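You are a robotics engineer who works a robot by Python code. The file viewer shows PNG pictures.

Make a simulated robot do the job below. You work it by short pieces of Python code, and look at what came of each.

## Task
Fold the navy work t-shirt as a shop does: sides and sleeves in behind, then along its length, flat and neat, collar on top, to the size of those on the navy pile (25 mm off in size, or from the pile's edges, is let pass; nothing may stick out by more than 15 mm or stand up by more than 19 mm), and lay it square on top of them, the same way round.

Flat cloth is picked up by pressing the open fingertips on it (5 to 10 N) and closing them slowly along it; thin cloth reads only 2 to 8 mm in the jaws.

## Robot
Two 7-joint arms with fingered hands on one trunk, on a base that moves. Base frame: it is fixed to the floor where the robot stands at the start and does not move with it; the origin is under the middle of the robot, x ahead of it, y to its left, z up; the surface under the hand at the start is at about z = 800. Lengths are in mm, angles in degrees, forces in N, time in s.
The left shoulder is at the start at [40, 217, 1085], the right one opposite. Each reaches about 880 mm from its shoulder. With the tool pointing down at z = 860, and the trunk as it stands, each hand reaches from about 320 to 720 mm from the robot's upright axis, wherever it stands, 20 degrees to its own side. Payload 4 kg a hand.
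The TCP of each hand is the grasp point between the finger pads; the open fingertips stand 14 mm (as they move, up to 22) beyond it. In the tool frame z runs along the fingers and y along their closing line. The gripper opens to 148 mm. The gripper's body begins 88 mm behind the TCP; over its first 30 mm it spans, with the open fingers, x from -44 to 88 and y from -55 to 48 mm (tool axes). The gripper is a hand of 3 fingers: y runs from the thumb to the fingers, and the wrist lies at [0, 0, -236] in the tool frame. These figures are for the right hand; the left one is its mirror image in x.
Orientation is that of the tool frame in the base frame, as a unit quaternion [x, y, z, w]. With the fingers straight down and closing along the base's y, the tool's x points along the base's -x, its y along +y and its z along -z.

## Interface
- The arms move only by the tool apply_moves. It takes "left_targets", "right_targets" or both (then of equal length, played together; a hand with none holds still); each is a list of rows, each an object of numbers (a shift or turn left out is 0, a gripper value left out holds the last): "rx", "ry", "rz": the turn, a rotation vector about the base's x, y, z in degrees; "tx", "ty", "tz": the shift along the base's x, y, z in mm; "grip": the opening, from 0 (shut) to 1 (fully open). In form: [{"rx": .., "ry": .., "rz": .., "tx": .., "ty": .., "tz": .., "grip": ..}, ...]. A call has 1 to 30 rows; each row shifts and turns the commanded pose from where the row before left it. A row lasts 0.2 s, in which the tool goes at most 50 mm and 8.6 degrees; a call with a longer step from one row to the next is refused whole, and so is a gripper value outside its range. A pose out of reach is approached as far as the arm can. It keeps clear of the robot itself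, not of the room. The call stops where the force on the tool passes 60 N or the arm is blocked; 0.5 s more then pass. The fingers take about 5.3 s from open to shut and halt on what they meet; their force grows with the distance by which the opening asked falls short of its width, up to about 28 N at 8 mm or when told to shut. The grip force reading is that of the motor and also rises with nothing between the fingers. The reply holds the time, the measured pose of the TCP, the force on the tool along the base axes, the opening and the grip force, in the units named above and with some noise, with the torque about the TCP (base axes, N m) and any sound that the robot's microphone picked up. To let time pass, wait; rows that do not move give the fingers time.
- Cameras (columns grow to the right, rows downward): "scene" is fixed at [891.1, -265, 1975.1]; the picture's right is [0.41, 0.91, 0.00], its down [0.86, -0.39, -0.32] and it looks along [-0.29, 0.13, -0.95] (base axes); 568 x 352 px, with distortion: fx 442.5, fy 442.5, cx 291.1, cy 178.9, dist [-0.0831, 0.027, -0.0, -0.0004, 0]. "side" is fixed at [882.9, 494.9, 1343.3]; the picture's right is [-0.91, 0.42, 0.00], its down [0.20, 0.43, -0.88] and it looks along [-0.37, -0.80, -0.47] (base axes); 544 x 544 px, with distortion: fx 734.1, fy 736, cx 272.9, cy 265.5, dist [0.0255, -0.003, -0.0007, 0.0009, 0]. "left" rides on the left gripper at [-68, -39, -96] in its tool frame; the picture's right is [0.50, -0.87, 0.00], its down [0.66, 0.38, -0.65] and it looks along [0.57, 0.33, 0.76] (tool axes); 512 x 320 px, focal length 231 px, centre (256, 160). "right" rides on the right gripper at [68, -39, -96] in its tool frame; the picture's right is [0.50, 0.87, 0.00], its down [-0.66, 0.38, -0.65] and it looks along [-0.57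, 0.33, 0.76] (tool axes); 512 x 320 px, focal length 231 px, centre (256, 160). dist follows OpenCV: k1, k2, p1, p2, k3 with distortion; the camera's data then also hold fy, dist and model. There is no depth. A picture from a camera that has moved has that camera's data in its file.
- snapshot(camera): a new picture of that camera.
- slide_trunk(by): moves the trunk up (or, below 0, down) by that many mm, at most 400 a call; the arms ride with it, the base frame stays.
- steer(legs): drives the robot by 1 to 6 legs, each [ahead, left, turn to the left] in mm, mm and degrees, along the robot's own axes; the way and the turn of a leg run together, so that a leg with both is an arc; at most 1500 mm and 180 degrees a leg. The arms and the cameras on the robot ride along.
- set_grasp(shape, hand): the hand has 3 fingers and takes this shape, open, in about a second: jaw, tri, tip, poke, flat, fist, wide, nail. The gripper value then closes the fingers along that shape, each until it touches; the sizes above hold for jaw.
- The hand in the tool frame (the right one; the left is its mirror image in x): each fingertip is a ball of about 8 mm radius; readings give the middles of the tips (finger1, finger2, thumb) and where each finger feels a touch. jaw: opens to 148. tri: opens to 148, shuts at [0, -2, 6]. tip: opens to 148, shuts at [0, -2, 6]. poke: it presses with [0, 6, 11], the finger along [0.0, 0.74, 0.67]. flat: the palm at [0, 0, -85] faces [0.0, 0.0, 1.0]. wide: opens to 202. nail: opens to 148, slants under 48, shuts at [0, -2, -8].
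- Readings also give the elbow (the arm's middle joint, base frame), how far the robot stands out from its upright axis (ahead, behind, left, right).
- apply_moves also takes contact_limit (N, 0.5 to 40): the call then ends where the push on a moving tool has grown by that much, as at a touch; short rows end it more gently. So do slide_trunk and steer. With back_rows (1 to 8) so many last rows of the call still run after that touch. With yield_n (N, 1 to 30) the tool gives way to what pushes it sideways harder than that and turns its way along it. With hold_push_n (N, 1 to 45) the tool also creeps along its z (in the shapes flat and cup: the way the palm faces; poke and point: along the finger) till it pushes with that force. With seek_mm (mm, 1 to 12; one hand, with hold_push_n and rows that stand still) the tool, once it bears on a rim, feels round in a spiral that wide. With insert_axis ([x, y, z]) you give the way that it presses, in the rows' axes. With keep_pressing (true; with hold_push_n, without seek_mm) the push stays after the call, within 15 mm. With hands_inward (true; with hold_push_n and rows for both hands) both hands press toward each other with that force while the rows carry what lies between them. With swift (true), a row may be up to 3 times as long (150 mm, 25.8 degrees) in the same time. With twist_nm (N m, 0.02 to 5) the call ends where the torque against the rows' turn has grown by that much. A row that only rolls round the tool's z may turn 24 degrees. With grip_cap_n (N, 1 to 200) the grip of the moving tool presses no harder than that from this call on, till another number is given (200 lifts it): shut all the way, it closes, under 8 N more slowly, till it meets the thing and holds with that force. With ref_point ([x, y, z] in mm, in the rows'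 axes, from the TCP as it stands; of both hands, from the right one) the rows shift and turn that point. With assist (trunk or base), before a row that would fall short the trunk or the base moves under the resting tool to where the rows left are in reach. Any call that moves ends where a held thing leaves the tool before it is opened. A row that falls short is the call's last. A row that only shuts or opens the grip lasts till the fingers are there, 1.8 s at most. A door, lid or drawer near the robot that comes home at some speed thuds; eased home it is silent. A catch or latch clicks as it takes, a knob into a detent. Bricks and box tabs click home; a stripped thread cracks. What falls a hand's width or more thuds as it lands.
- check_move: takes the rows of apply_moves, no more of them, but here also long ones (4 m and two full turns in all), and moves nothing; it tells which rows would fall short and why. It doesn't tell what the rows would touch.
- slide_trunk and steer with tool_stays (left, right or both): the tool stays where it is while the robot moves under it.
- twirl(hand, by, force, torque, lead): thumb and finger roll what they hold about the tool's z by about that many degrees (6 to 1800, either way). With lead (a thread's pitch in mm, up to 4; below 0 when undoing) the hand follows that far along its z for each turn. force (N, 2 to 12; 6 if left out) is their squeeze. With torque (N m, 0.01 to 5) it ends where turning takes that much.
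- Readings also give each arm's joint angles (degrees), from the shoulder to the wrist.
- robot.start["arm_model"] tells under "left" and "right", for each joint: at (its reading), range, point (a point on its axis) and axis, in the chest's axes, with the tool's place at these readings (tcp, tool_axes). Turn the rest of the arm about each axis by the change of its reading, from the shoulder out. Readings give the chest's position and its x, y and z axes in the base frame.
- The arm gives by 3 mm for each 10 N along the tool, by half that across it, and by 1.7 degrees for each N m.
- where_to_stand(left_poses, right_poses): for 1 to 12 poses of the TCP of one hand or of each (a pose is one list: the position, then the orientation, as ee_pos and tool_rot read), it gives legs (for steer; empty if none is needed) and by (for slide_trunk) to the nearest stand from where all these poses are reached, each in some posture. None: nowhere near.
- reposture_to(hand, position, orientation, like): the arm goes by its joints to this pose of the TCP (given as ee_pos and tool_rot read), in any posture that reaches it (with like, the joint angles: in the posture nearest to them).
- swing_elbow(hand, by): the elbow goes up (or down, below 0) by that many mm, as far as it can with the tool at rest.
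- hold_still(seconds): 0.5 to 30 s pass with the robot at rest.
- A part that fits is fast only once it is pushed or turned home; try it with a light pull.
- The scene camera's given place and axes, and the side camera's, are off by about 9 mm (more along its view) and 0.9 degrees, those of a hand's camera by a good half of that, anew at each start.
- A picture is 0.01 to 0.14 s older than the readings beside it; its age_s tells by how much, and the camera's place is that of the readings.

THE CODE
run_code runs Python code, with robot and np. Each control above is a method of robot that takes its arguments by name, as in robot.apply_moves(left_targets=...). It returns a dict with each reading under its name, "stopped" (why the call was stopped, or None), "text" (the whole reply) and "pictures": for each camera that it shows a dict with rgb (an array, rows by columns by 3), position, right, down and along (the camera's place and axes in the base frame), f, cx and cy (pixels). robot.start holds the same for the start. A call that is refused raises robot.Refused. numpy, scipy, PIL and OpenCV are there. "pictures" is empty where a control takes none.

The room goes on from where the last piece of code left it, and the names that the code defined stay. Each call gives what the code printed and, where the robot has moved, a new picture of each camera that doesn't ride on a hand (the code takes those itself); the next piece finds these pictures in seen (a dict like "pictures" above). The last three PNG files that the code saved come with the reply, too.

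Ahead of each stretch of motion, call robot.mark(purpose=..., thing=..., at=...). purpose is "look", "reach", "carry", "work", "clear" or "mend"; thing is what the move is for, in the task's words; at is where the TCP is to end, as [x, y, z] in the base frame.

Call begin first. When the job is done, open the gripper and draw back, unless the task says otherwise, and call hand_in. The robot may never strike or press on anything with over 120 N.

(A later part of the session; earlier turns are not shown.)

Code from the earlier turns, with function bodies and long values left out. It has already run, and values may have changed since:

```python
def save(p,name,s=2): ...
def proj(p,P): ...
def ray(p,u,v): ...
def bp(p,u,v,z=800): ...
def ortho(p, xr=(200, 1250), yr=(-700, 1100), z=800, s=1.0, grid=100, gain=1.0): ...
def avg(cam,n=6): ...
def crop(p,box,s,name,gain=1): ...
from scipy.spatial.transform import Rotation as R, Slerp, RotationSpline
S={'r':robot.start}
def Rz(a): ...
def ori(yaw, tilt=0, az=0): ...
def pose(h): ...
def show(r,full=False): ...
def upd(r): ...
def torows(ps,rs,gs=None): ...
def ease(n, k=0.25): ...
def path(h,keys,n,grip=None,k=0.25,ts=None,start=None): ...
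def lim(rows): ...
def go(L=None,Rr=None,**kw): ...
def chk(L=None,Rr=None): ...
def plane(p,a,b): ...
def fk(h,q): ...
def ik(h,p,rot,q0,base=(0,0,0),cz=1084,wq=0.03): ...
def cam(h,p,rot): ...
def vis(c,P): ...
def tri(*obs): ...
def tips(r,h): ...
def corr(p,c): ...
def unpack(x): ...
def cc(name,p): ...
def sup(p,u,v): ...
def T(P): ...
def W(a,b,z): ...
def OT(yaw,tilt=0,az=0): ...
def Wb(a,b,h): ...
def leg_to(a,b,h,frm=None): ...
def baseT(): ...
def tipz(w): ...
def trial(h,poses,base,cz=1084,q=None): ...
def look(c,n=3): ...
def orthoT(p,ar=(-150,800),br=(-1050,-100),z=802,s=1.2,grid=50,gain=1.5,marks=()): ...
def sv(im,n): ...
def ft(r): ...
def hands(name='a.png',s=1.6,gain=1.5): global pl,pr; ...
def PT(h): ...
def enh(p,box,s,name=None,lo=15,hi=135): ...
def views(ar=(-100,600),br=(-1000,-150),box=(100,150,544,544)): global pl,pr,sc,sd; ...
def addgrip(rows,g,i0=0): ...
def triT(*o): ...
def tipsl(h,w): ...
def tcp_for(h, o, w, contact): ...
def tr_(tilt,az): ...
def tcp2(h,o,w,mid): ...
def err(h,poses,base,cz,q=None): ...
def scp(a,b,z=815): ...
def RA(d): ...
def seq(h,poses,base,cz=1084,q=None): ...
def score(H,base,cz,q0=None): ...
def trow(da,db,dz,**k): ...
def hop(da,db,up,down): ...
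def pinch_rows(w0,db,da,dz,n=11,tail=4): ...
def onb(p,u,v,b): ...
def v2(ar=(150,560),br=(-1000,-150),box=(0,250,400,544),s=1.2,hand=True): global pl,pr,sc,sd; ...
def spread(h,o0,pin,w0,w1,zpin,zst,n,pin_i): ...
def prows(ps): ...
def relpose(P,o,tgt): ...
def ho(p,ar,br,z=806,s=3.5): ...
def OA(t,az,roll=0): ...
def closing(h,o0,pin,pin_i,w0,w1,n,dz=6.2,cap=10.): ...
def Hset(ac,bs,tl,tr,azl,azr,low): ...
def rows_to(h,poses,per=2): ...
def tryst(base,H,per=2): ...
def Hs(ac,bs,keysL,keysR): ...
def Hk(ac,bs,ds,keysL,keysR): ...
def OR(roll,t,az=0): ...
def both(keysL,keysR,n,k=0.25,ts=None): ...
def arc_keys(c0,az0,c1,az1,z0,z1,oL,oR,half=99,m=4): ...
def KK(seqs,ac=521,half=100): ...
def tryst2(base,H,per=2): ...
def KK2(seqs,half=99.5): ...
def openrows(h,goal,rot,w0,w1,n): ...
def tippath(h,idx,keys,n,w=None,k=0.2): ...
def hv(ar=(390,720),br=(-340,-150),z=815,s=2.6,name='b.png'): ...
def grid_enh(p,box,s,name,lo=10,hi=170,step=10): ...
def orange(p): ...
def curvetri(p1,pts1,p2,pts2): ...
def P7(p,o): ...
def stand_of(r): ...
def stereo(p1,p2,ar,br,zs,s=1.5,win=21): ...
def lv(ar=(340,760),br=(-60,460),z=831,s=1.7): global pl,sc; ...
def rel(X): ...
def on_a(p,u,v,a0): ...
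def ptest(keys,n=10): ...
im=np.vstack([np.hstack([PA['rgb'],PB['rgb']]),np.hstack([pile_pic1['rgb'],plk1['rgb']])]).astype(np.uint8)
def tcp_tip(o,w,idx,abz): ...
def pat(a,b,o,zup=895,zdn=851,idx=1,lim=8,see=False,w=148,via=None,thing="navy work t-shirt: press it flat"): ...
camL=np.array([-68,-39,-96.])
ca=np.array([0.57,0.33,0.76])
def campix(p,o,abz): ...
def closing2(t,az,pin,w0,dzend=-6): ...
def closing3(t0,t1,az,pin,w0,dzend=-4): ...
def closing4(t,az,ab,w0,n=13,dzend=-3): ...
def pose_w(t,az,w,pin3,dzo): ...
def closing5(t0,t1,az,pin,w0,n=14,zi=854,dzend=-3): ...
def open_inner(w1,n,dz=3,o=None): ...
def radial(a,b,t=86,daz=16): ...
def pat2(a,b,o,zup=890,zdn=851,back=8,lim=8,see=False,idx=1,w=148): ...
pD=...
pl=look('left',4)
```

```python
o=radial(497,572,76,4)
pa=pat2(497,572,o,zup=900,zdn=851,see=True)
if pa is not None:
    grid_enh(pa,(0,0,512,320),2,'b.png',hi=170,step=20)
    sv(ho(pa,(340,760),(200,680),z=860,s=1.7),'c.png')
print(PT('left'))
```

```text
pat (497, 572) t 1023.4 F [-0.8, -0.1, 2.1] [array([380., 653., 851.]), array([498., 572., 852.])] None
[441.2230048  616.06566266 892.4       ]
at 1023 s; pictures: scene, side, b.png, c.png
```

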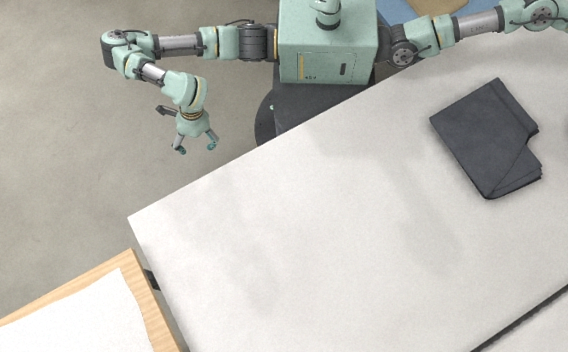

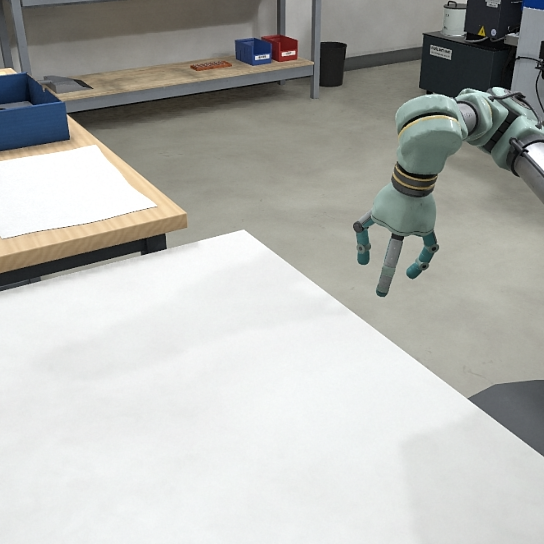

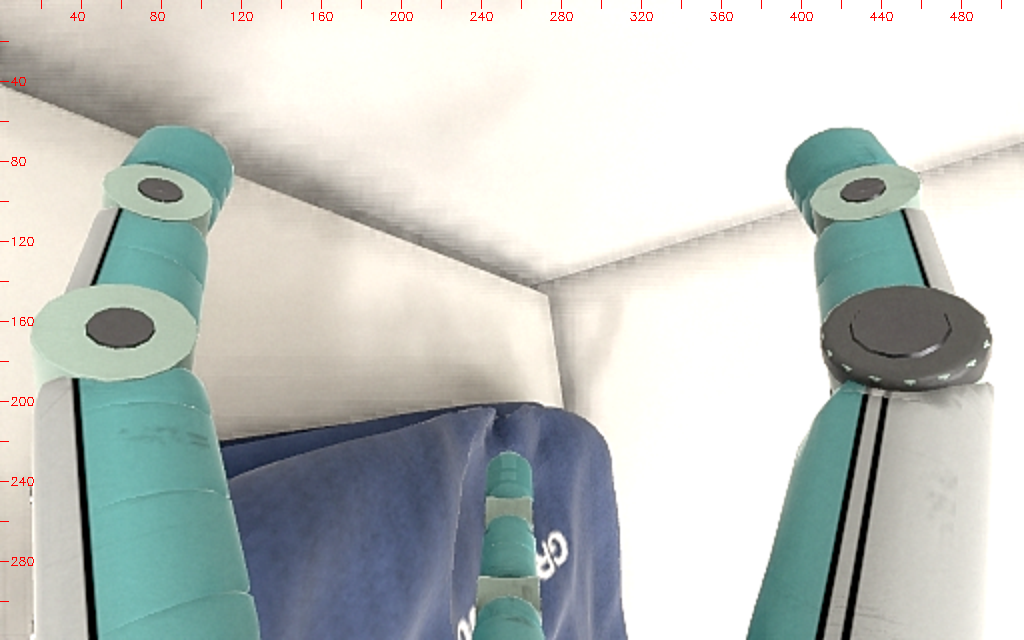

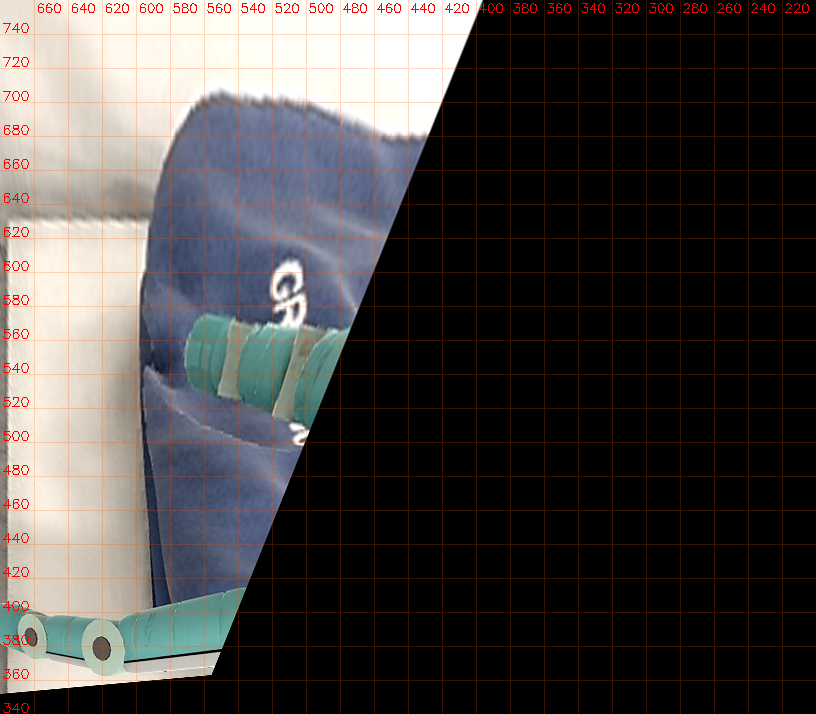

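```python
o=radial(435,568,68,0)
pa=pat2(435,568,o,zup=893,zdn=851,see=False)
o2=OA(52,48);p,o0=pose('left')
keys=[(p+np.array([0,0,35]),o0),(W(465,490,995),o2)]
L=path('left',keys,12)
print(robot.check_move(left_targets=L)['text'][:150])
robot.mark(purpose="clear",thing="navy work t-shirt",at=list(W(465,490,995)))
go(L)
lv((340,760),(200,680),z=855)
pA=pl
```

```text
pat (435, 568) t 1028.3 F [-1.5, -1.4, 3.9] [array([319., 650., 853.]), array([433., 567., 856.])] None
every row is in reach
left fingertips at the last pose, as now bent (base frame): [[690.0, 961.0, 957.0], [805.0, 877.0, 959.0], [792.0, 979.0, 1054.0
t 1031.3 stopped None
  left [759.8, 935.3, 992.8] zyx [143.8  -0.2 -52.2] F [0.2, -0.2, -0.1] w 147.5 gf 0.1 elb [535.0, 531.0, 1108.0]
  right [313.7, -324.2, 812.3] zyx [ 20.5   0.1 -12.1] F [-1.8, 0.6, 3.8] w 69.6 gf 0.1 elb [55.0, -408.0, 983.0]
  base [185.6, 149.7, -26.5] chest [188.3, 152.0, 892.3] out [380.0, 280.0, 1020.0, 630.0]
at 1031 s; pictures: scene, side, b.png, a.png, c.png
```

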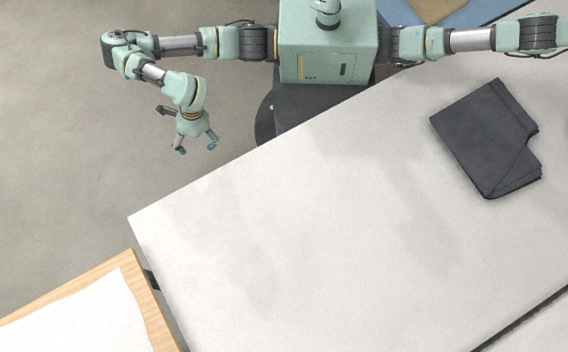

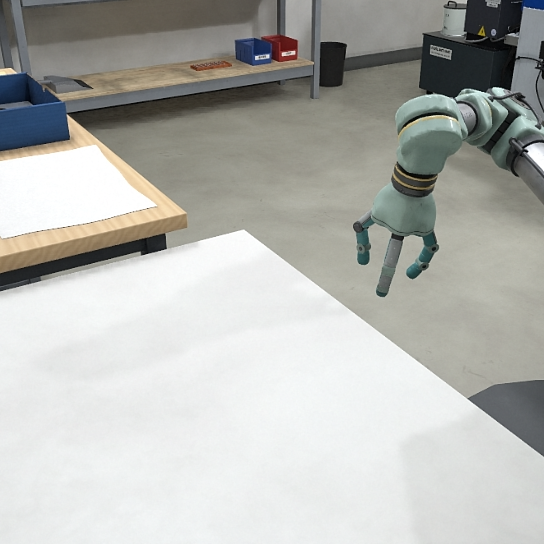

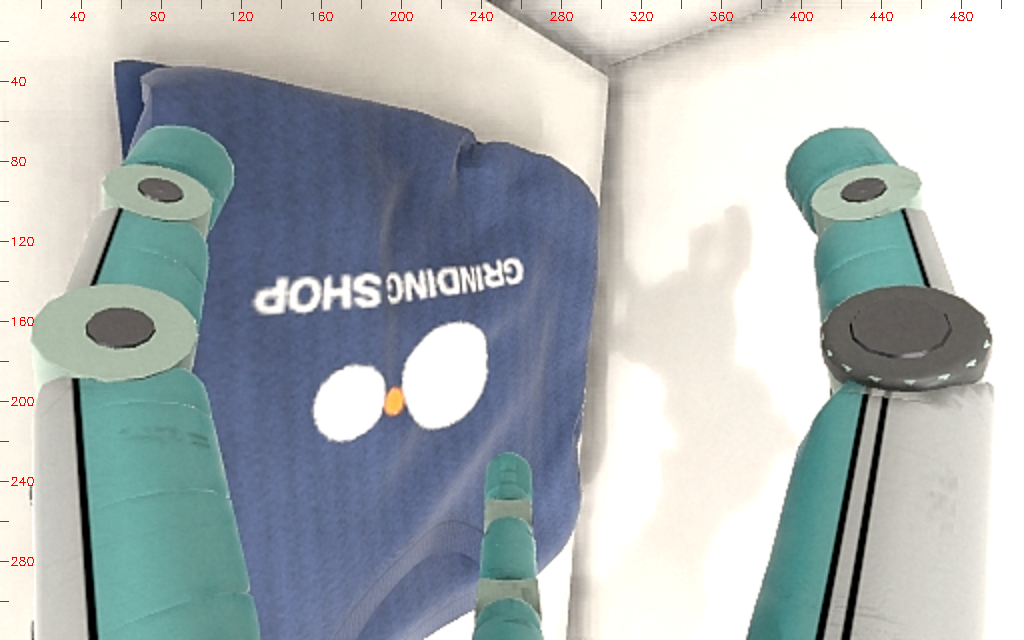

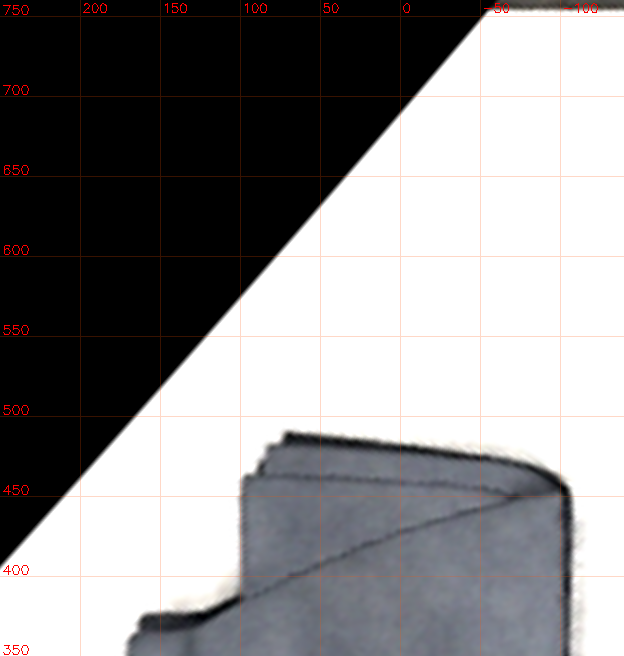

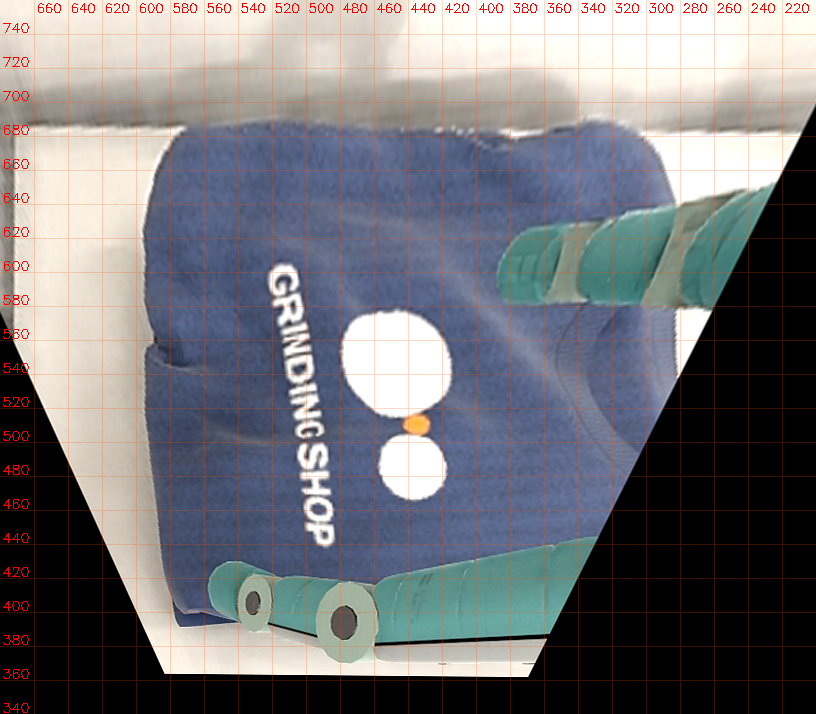

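```python
o2=OA(46,52)
L=path('left',[(W(460,420,998),o2)],7)
print(robot.check_move(left_targets=L)['text'][:50])
robot.mark(purpose="reach",thing="navy work t-shirt: collar end",at=list(W(460,420,998)))
go(L)
lv((340,760),(200,680),z=855)
pB=pl
zs=np.arange(835,895,2)
Z,C=stereo(pA,pB,(380,700),(260,620),zs)
import matplotlib; matplotlib.use('Agg'); import matplotlib.pyplot as plt
fig,ax=plt.subplots(1,1,figsize=(9,7))
im=ax.imshow(np.where(C>0.45,Z,np.nan),extent=(620,260,380,700),cmap='turbo',vmin=840,vmax=890);plt.colorbar(im);plt.savefig('a.png');plt.close()
```

```text
every row is in reach
left fingertips at the last 
t 1033.4 stopped None
  left [760.6, 862.5, 999.8] zyx [147.2  -0.3 -46.3] F [1.2, -0.1, -0.1] w 147.5 gf 0.2 elb [584.0, 458.0, 1109.0]
  right [313.6, -324.4, 812.2] zyx [ 20.5   0.1 -12.1] F [-0.9, -0.1, 4.0] w 69.6 gf 0.0 elb [54.0, -407.0, 983.0]
  base [185.6, 149.7, -26.5] chest [188.4, 151.7, 892.2] out [380.0, 280.0, 960.0, 630.0]
Traceback (most recent call last):
  File "code332", line 10, in <module>
    import matplotlib; matplotlib.use('Agg'); import matplotlib.pyplot as plt
    ^^^^^^^^^^^^^^^^^
ModuleNotFoundError: No module named 'matplotlib'
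at 1033 s; pictures: scene, side, b.png, a.png, c.png
```

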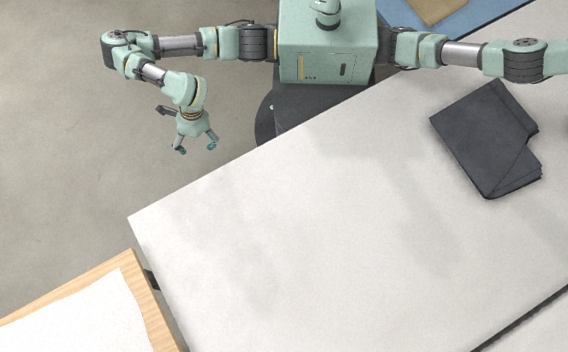

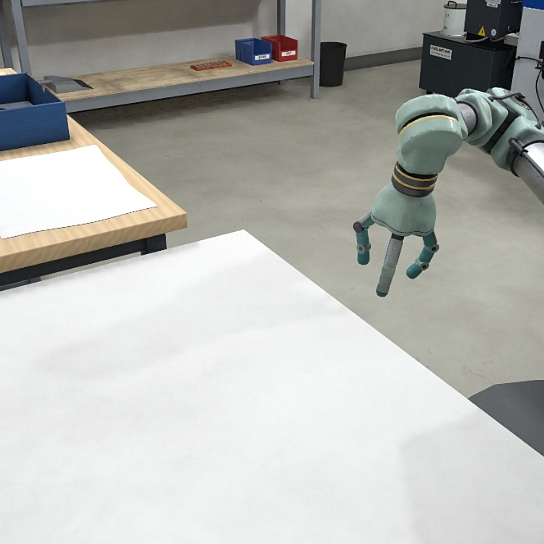

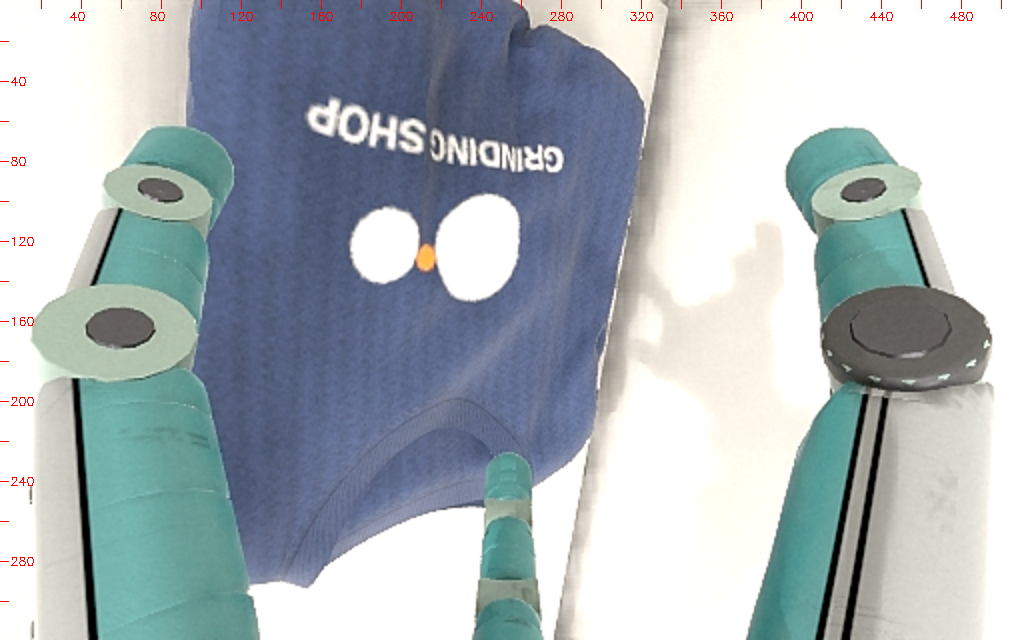

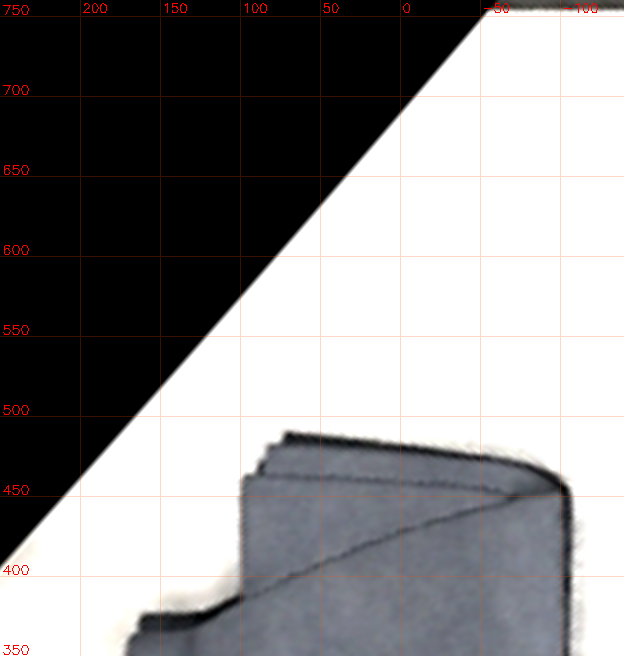

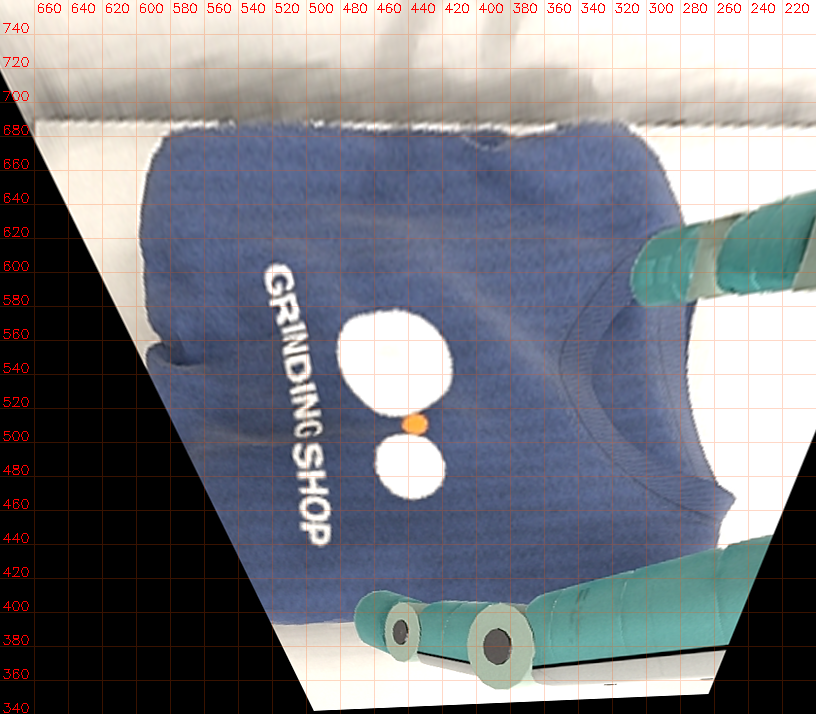

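```python
import cv2
def hmap(p1,p2,ar=(380,700),br=(260,620),zs=np.arange(835,895,1.5),s=1.5,win=21,thr=0.45,name='a.png'):
    Z,C=stereo(p1,p2,ar,br,zs,s=s,win=win)
    v=np.clip((Z-840)/50*255,0,255).astype(np.uint8);im=cv2.applyColorMap(v,cv2.COLORMAP_TURBO)[:,:,::-1].copy();im[C<thr]=0
    sv(im,name)
    print('     '+' '.join('%4d'%b for b in range(br[1]-10,br[0],-20)))
    for a in range(ar[1]-10,ar[0],-20):
        row=[]
        for b in range(br[1]-10,br[0],-20):
            i=int((ar[1]-a)*s);j=int((br[1]-b)*s);z=Z[max(0,i-10):i+10,max(0,j-10):j+10];c=C[max(0,i-10):i+10,max(0,j-10):j+10]
            m=c>thr
            row.append('%4d'%(np.median(z[m])-840) if m.mean()>0.3 else '   .')
        print(a,' '+' '.join(row))
    return Z,C
Z,C=hmap(pA,pB)
```

```text
610  590  570  550  530  510  490  470  450  430  410  390  370  350  330  310  290  270
690    28   31   28   28   28   25   28   28   29   23   31   34    4   16   11   25   25   25
670    41   43   44   50   41   40   41   41   43   41   46   47   35   32   26   34   17   41
650    52   53   35   43   52   53   52   53   53   53   53   53   52   43   41   50   16   53
630    13   28   40   53   50   52   50   22   17   14   16   43   38   52   47   33   50   50
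610    17   23   11   16   13   16   23   40   35   32   32   40   47   35   53   43   13   34
590    -2   16   23   13   23   23    5    4    0    5   10   10    1   -2   28    1   -5   38
570     .   14   13    7   22   22   21   23   17   14   19   11    8   -3   49   17    0   -3
550     .   10   13   32    .   17   20   28   31   19   13   26   12   10    2   22    1    .
530     .    .   26   32    1   14   17   17    5   13   16   40   25   13   11   29    5    .
510     .    .    .   13    4   16   16   25   17   19   19   47   41   19   20    8    .    .
490     .    .    .   43   40   23   25   23   25   19   16   11    .   35    .    .    .    .
470     .    .    .    .    .   20   20    .   17   17   17    .    .    .    .    .    .    .
450     .    .    .    .    .   23   22    .   34   35    .    .    .   26   11    .    .    .
430     .    .    .    .    0   -3   23   36   40    .    .    .    .    .    .    .    .    .
410     .    .    .    .   13    .   32    .    .   16   28    1   11    4    .    .    .    .
390     .    .    .    .    .   -5    .    .    .    .    .   35    .    .    .    .    .    .
at 1033 s; pictures: a.png
```

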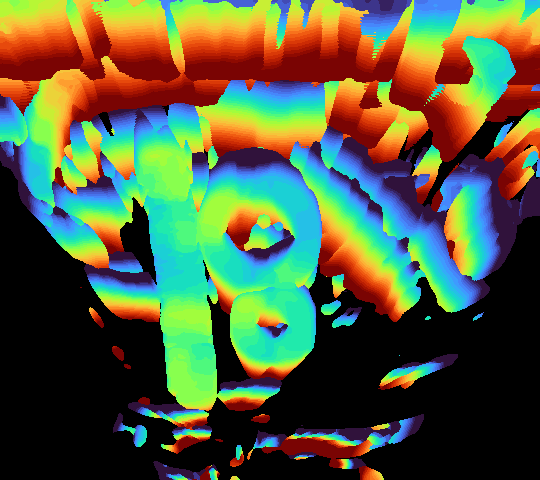

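```python
for (a,b,t) in [(650,395,72),(645,335,66)]:
    o=radial(a,b,t,16)
    pa=pat2(a,b,o,zup=890,zdn=851,see=True)
    if pa is None: break
    grid_enh(pa,(0,0,512,320),2,'b.png' if b>380 else 'c.png',hi=170,step=20)
print(PT('left'),[T(t).round() for t in tips(S['r'],'left')])
```

```text
pat (650, 395) t 1039.1 F [-1.3, -1.1, 6.0] [array([539., 484., 855.]), array([650., 394., 856.])] None
pat (645, 335) t 1044.0 F [-1.6, -0.8, 5.0] [array([539., 430., 856.]), array([644., 334., 856.])] None
[599.11319889 389.96482982 894.        ] [array([539., 430., 856.]), array([644., 334., 856.]), array([626., 418., 967.])]
at 1044 s; pictures: scene, side, b.png, c.png
```

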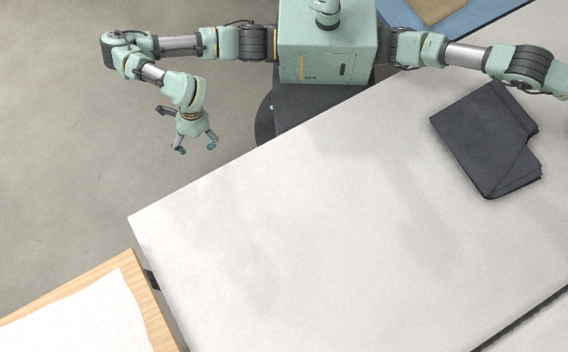

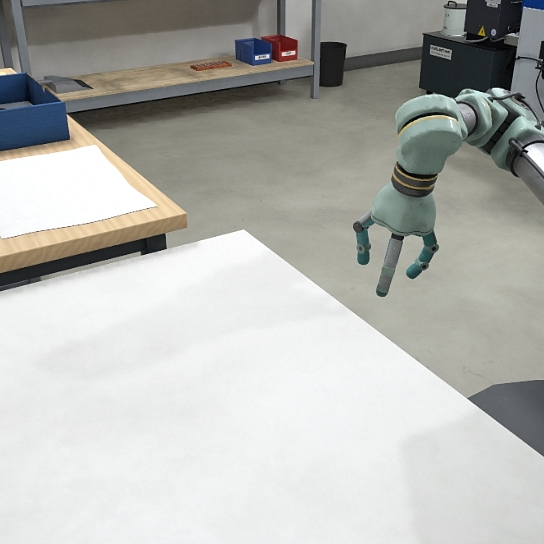

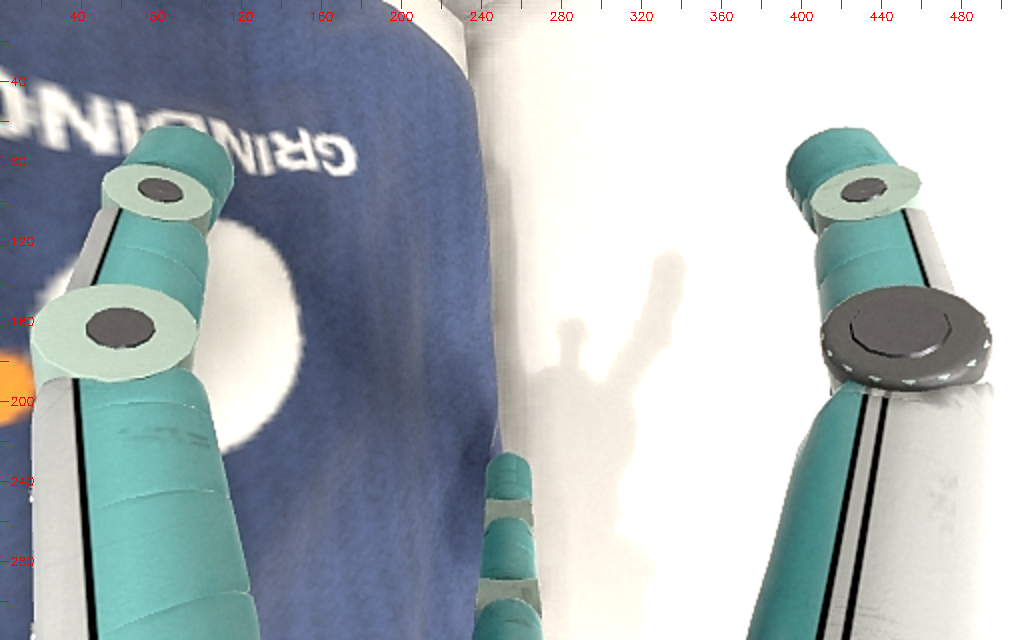

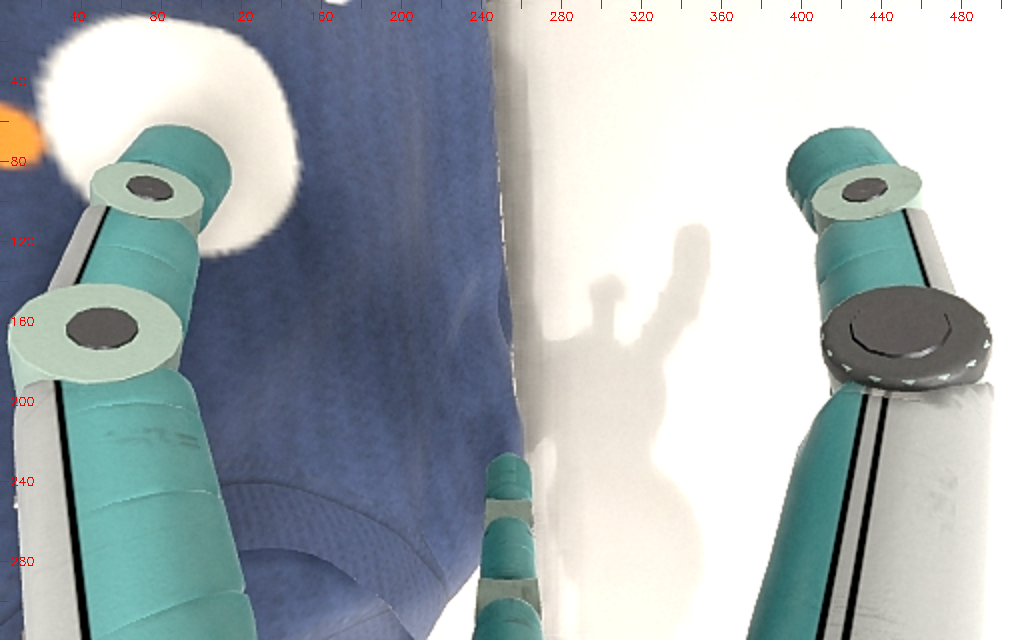

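```python
for (a,b,t) in [(540,400,60),(533,305,56),(435,305,52)]:
    o=radial(a,b,t,16 if a>500 else 10)
    pa=pat2(a,b,o,zup=890,zdn=851,see=True)
    if pa is None: break
    grid_enh(pa,(0,0,512,320),2,'a.png' if b>380 else ('b.png' if a>500 else 'c.png'),hi=170,step=20)
print(PT('left'),[T(t).round() for t in tips(S['r'],'left')])
```

```text
pat (540, 400) t 1049.8 F [-0.6, -0.7, 5.7] [array([423., 479., 855.]), array([540., 399., 855.])] None
pat (533, 305) t 1055.3 F [-1.3, -1.1, 4.0] [array([422., 395., 854.]), array([532., 303., 852.])] None
pat (435, 305) t 1060.3 F [0.3, -0.8, 1.9] [array([326., 396., 852.]), array([435., 304., 853.])] None
[393.54512147 366.3151883  888.1       ] [array([326., 396., 852.]), array([435., 304., 853.]), array([430., 409., 949.])]
at 1060 s; pictures: scene, side, a.png, b.png, c.png
```

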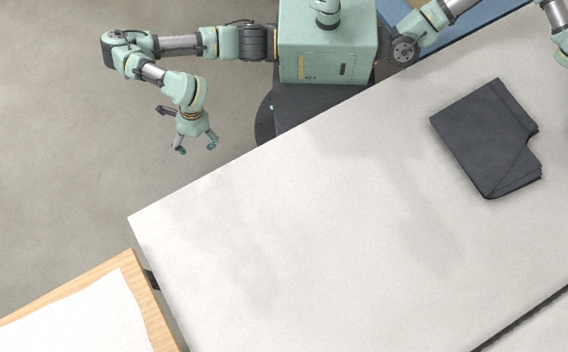

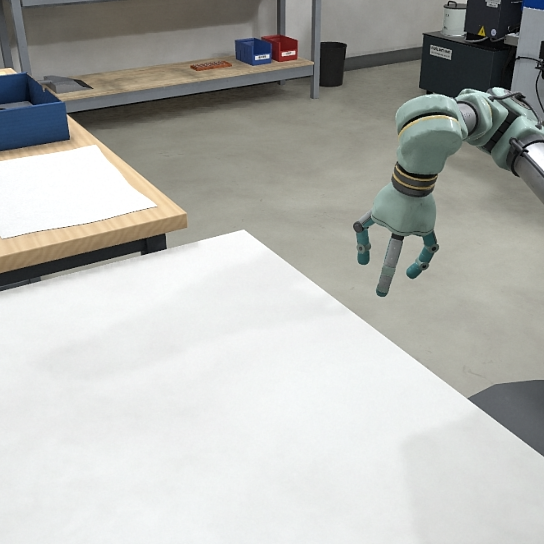

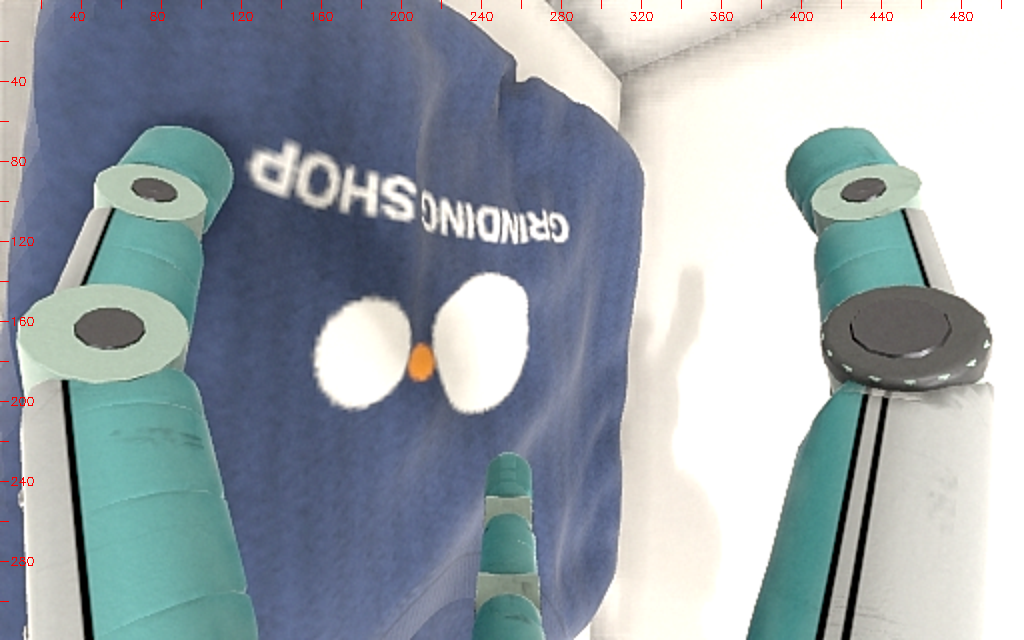

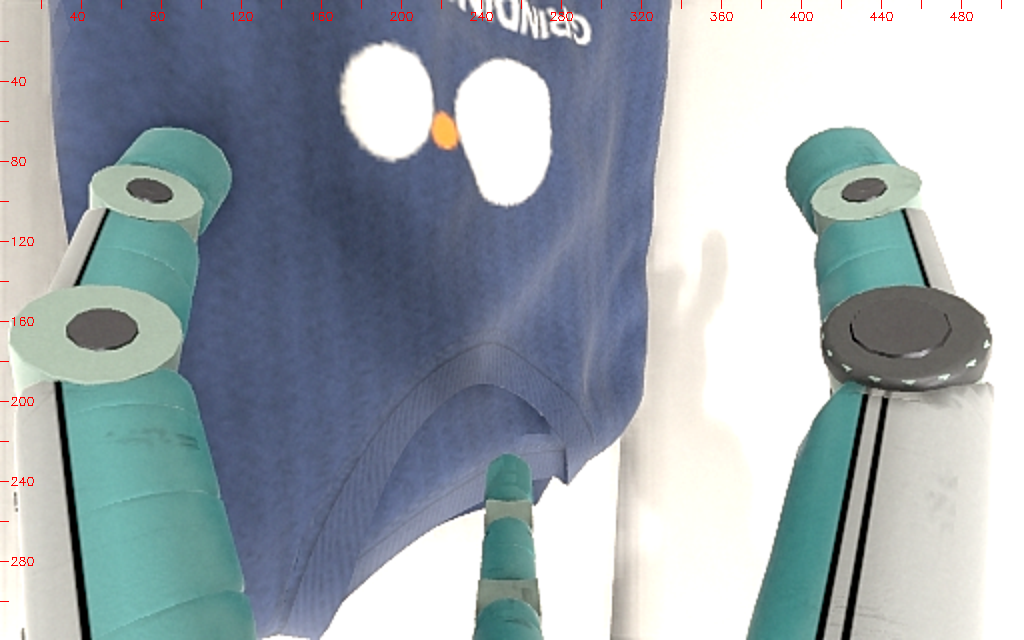

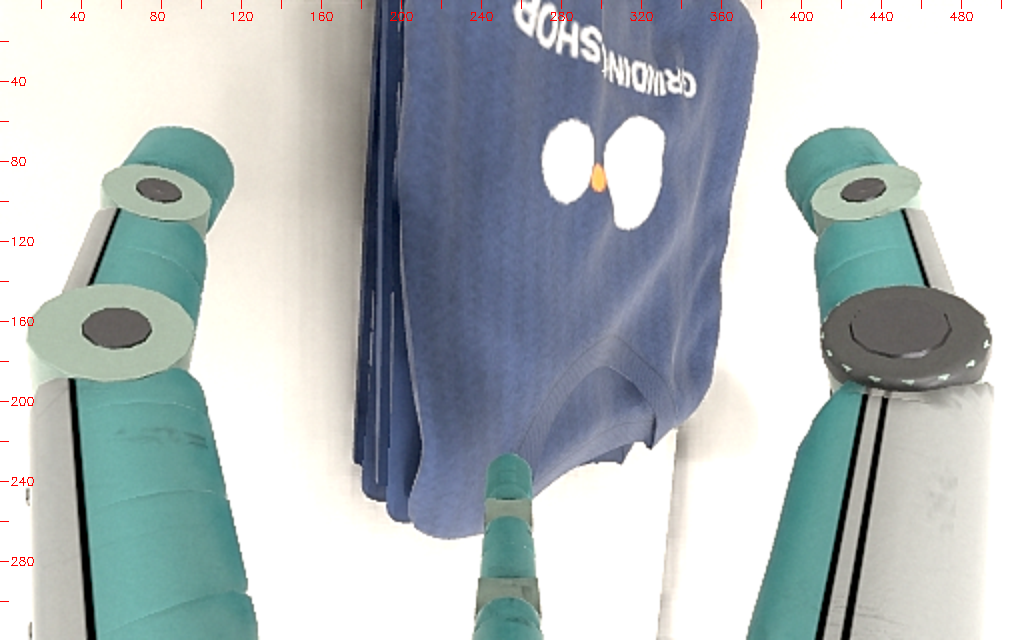

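```python
p,o0=pose('left');o2=OA(48,52);tgt=W(460,385,1010)
for pt in [(406,281,840),(678,298,840),(663,610,840),(391,599,840),(467,248,840),(614,257,840)]: print(pt,campix(tgt,o2,pt))
L=path('left',[(p+np.array([0,0,40]),o0),(tgt,o2)],12)
print(robot.check_move(left_targets=L)['text'][:50])
robot.mark(purpose="clear",thing="navy work t-shirt",at=list(tgt))
go(L)
lv((340,760),(200,680),z=855)
pC=pl
```

```text
(406, 281, 840) [ 86. 232.]
(678, 298, 840) [279. 201.]
(663, 610, 840) [304.  11.]
(391, 599, 840) [  99. -137.]
(467, 248, 840) [148. 252.]
(614, 257, 840) [248. 228.]
every row is in reach
left fingertips at the last 
t 1063.3 stopped None
  left [764.1, 830.1, 1008.6] zyx [147.6  -0.5 -48.2] F [0.6, -0.7, -0.8] w 147.8 gf 0.0 elb [405.0, 597.9, 1126.0]
  right [313.6, -324.4, 812.2] zyx [ 20.5   0.1 -12.1] F [-1.5, 0.0, 2.9] w 69.6 gf 0.1 elb [55.0, -408.0, 983.0]
  base [185.6, 149.7, -26.5] chest [187.9, 152.0, 892.7] out [380.0, 280.0, 940.0, 630.0]
at 1063 s; pictures: scene, side, b.png, a.png, c.png
```

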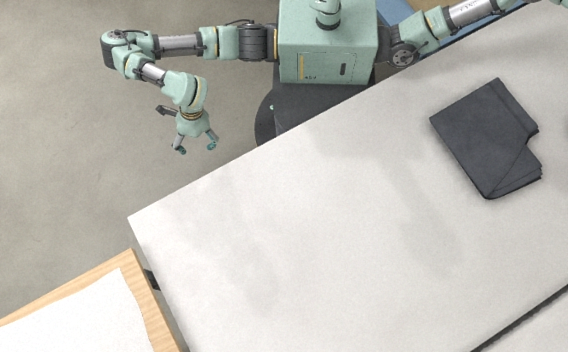

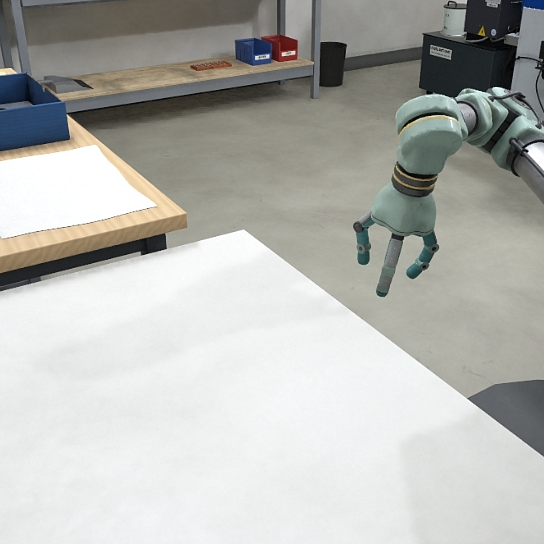

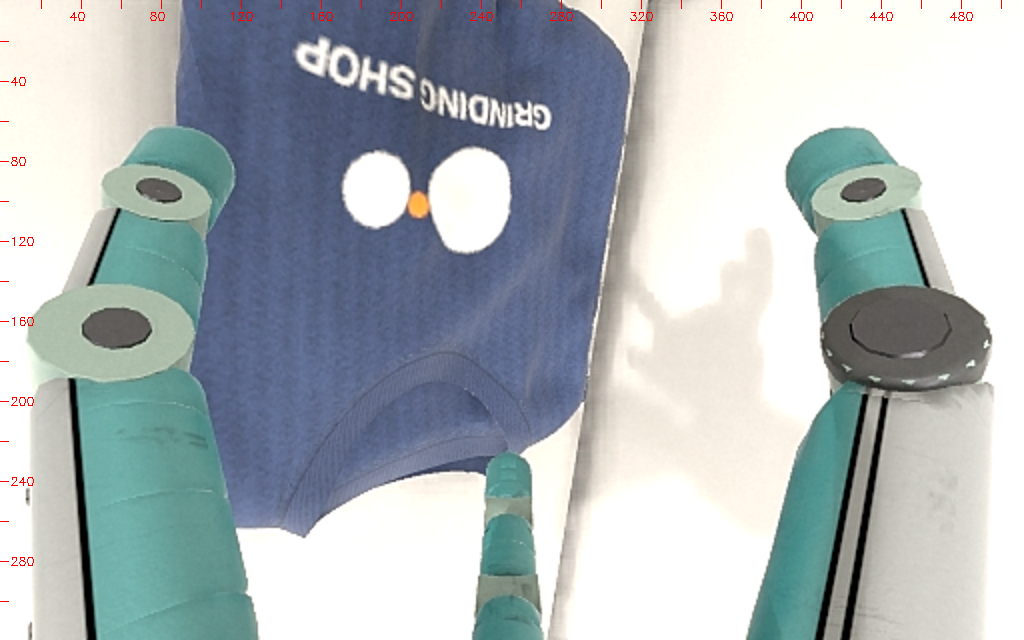

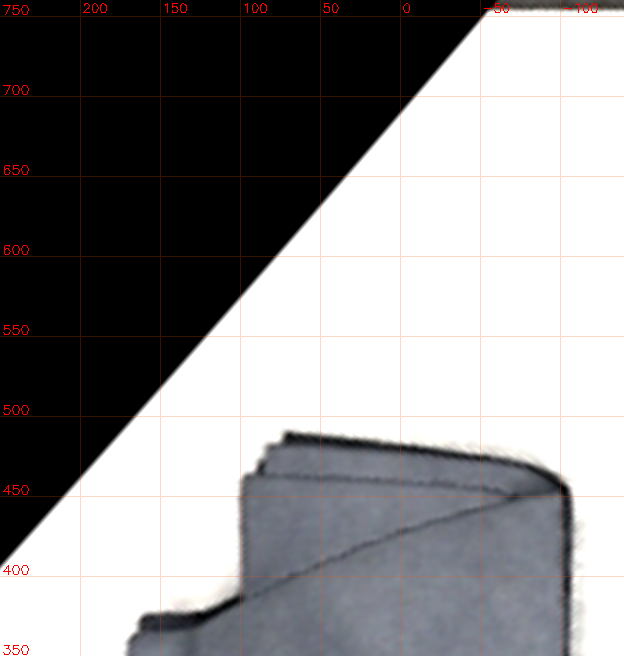

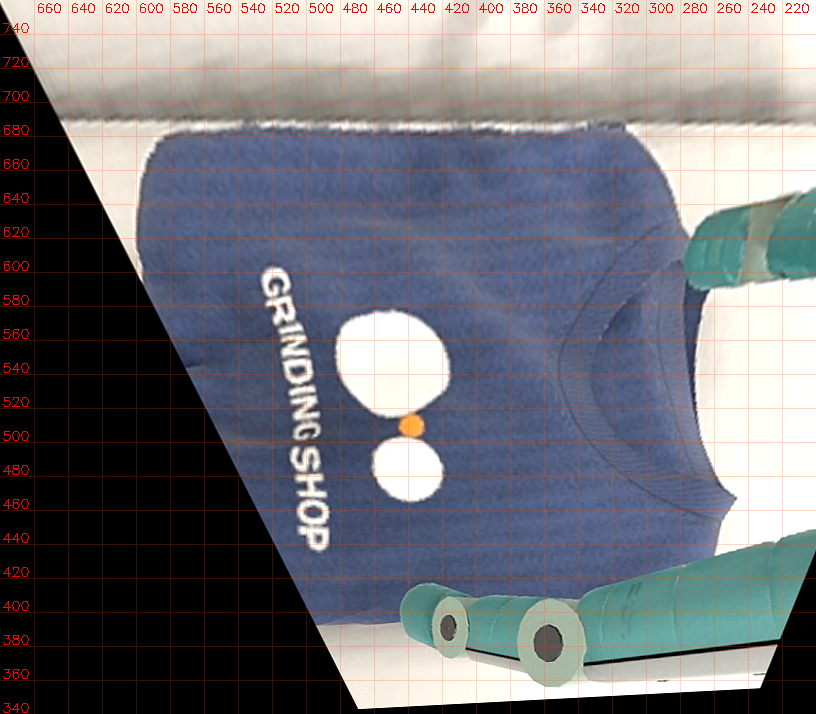

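```python
pts=[(406,281,840),(678,298,840),(663,610,840),(391,599,840),(660,580,875)]
for tgt,t,az in [((250,330,890),78,50),((240,380,890),80,55),((260,300,890),80,60),((230,330,890),84,58),((200,380,890),84,50)]:
    o=OA(t,az);P=W(*tgt)
    cam=T(P+o.apply(camL))
    print(tgt,t,az,'cam',cam.round(),[list(campix(P,o,q)) for q in pts],[T(P+o.apply(x)).round()[2] for x in tipsl('left',148)])
    print('   ',robot.check_move(left_targets=path('left',[(P,o)],12))['text'][:60].replace('\n',' '))
```

```text
(250, 330, 890) 78 50 cam [143. 308. 948.] [[np.float64(293.0), np.float64(213.0)], [np.float64(335.0), np.float64(187.0)], [np.float64(303.0), np.float64(58.0)], [np.float64(240.0), np.float64(-22.0)], [np.float64(320.0), np.float64(62.0)]] [np.float64(849.0), np.float64(849.0), np.float64(969.0)]
    left hand would fall short: row 9, 10, 11, 12 (row 9: joint 
(240, 380, 890) 80 55 cam [134. 347. 945.] [[np.float64(304.0), np.float64(270.0)], [np.float64(342.0), np.float64(228.0)], [np.float64(309.0), np.float64(98.0)], [np.float64(254.0), np.float64(35.0)], [np.float64(325.0), np.float64(103.0)]] [np.float64(849.0), np.float64(849.0), np.float64(970.0)]
    left hand would fall short: row 9, 10, 11, 12 (row 9: joint 
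(260, 300, 890) 80 60 cam [157. 258. 945.] [[np.float64(286.0), np.float64(213.0)], [np.float64(335.0), np.float64(208.0)], [np.float64(306.0), np.float64(83.0)], [np.float64(248.0), np.float64(0.0)], [np.float64(321.0), np.float64(87.0)]] [np.float64(849.0), np.float64(849.0), np.float64(970.0)]
    left hand would fall short: row 9, 10, 11, 12 (row 9: joint 
(230, 330, 890) 84 58 cam [124. 289. 939.] [[np.float64(296.0), np.float64(236.0)], [np.float64(333.0), np.float64(218.0)], [np.float64(297.0), np.float64(98.0)], [np.float64(245.0), np.float64(30.0)], [np.float64(313.0), np.float64(102.0)]] [np.float64(849.0), np.float64(849.0), np.float64(971.0)]
    left hand would fall short: row 8, 9, 10, 11, 12 (row 8: joi
(200, 380, 890) 84 50 cam [ 89. 354. 939.] [[np.float64(310.0), np.float64(249.0)], [np.float64(334.0), np.float64(210.0)], [np.float64(295.0), np.float64(93.0)], [np.float64(247.0), np.float64(42.0)], [np.float64(311.0), np.float64(97.0)]] [np.float64(849.0), np.float64(849.0), np.float64(971.0)]
    left hand would fall short: row 8, 9, 10, 11, 12 (row 8: joi
at 1063 s; pictures: scene, side
```

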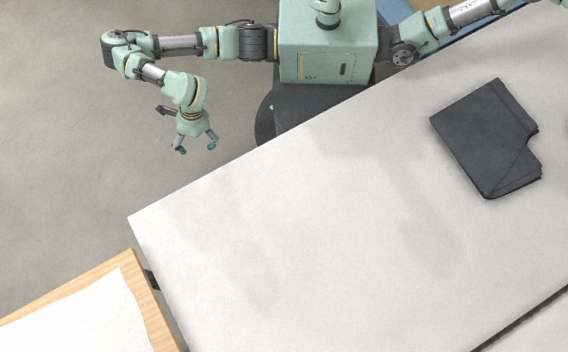

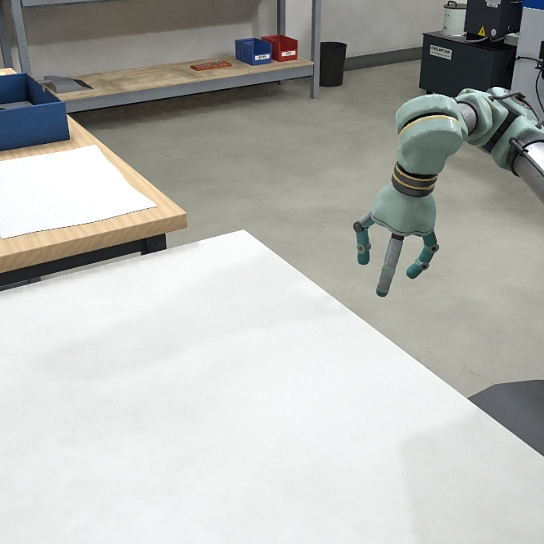

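```python
pts=[(406,281,845),(678,298,845),(663,610,845),(391,599,845),(530,450,860)]
cands=[]
for tgt in [(330,300,900),(300,380,900),(330,220,915),(300,450,900),(420,170,930),(520,170,930)]:
  for t in [60,70,80]:
    for az in [25,45,65,85]:
      for roll in [-60,-30,0,30,60]:
        o=OA(t,az)*R.from_euler('z',roll,degrees=True);P=W(*tgt)
        cam=T(P+o.apply(camL))
        px=np.array([campix(P,o,q) for q in pts])
        tz=min(T(P+o.apply(x))[2] for x in tipsl('left',148))
        ok=((px[:,0]>5)&(px[:,0]<507)&(px[:,1]>5)&(px[:,1]<315)).all()
        v=[o.inv().apply(W(*q)-P)-camL for q in pts]
        ok=ok and all(x@ca>0 for x in v)
        if ok and tz>835: cands.append((cam[2],tgt,t,az,roll,cam.round(),tz,px))
cands.sort(key=lambda x:x[0]);print(len(cands))
n=0
for c in cands[:60]:
    o=OA(c[2],c[3])*R.from_euler('z',c[4],degrees=True);P=W(*c[1])
    tx=robot.check_move(left_targets=path('left',[(P,o)],16))['text']
    if tx.startswith('every'):
        print(c[1:7],c[7].astype(int).tolist());n+=1
        if n>8:break
print(S['r']['time_s'])
```

```text
21
((330, 220, 915), 70, 85, -60, array([253., 123., 911.]), np.float64(835.8947794659532)) [[179, 129], [144, 234], [226, 143], [278, 54], [223, 141]]
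((330, 220, 915), 60, 85, -60, array([254., 123., 929.]), np.float64(840.987479222419)) [[196, 132], [157, 235], [248, 157], [306, 74], [243, 153]]
((330, 220, 915), 80, 85, -30, array([244., 133., 931.]), np.float64(844.0239170454968)) [[198, 160], [229, 254], [257, 142], [255, 36], [250, 144]]
((420, 170, 930), 60, 85, -60, array([344.,  73., 944.]), np.float64(855.987479222419)) [[251, 33], [185, 188], [268, 125], [336, 25], [272, 105]]
((330, 220, 915), 70, 85, -30, array([244., 137., 948.]), np.float64(846.2174480110972)) [[214, 154], [241, 251], [284, 143], [291, 37], [273, 145]]
((330, 300, 900), 60, 85, -30, array([245., 224., 948.]), np.float64(835.5009020132297)) [[190, 215], [236, 294], [305, 169], [322, 57], [286, 180]]
((300, 450, 900), 60, 45, -30, array([186., 447., 948.]), np.float64(835.5009020132297)) [[189, 304], [271, 241], [322, 103], [294, 12], [286, 171]]
((300, 380, 900), 60, 65, -30, array([194., 338., 948.]), np.float64(835.5009020132297)) [[177, 283], [253, 272], [313, 139], [312, 33], [285, 179]]
((330, 300, 900), 80, 85, 0, array([255., 218., 955.]), np.float64(858.5809930604979)) [[243, 249], [338, 299], [321, 149], [266, 51], [309, 168]]
1063.3
at 1063 s; pictures: scene, side
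```

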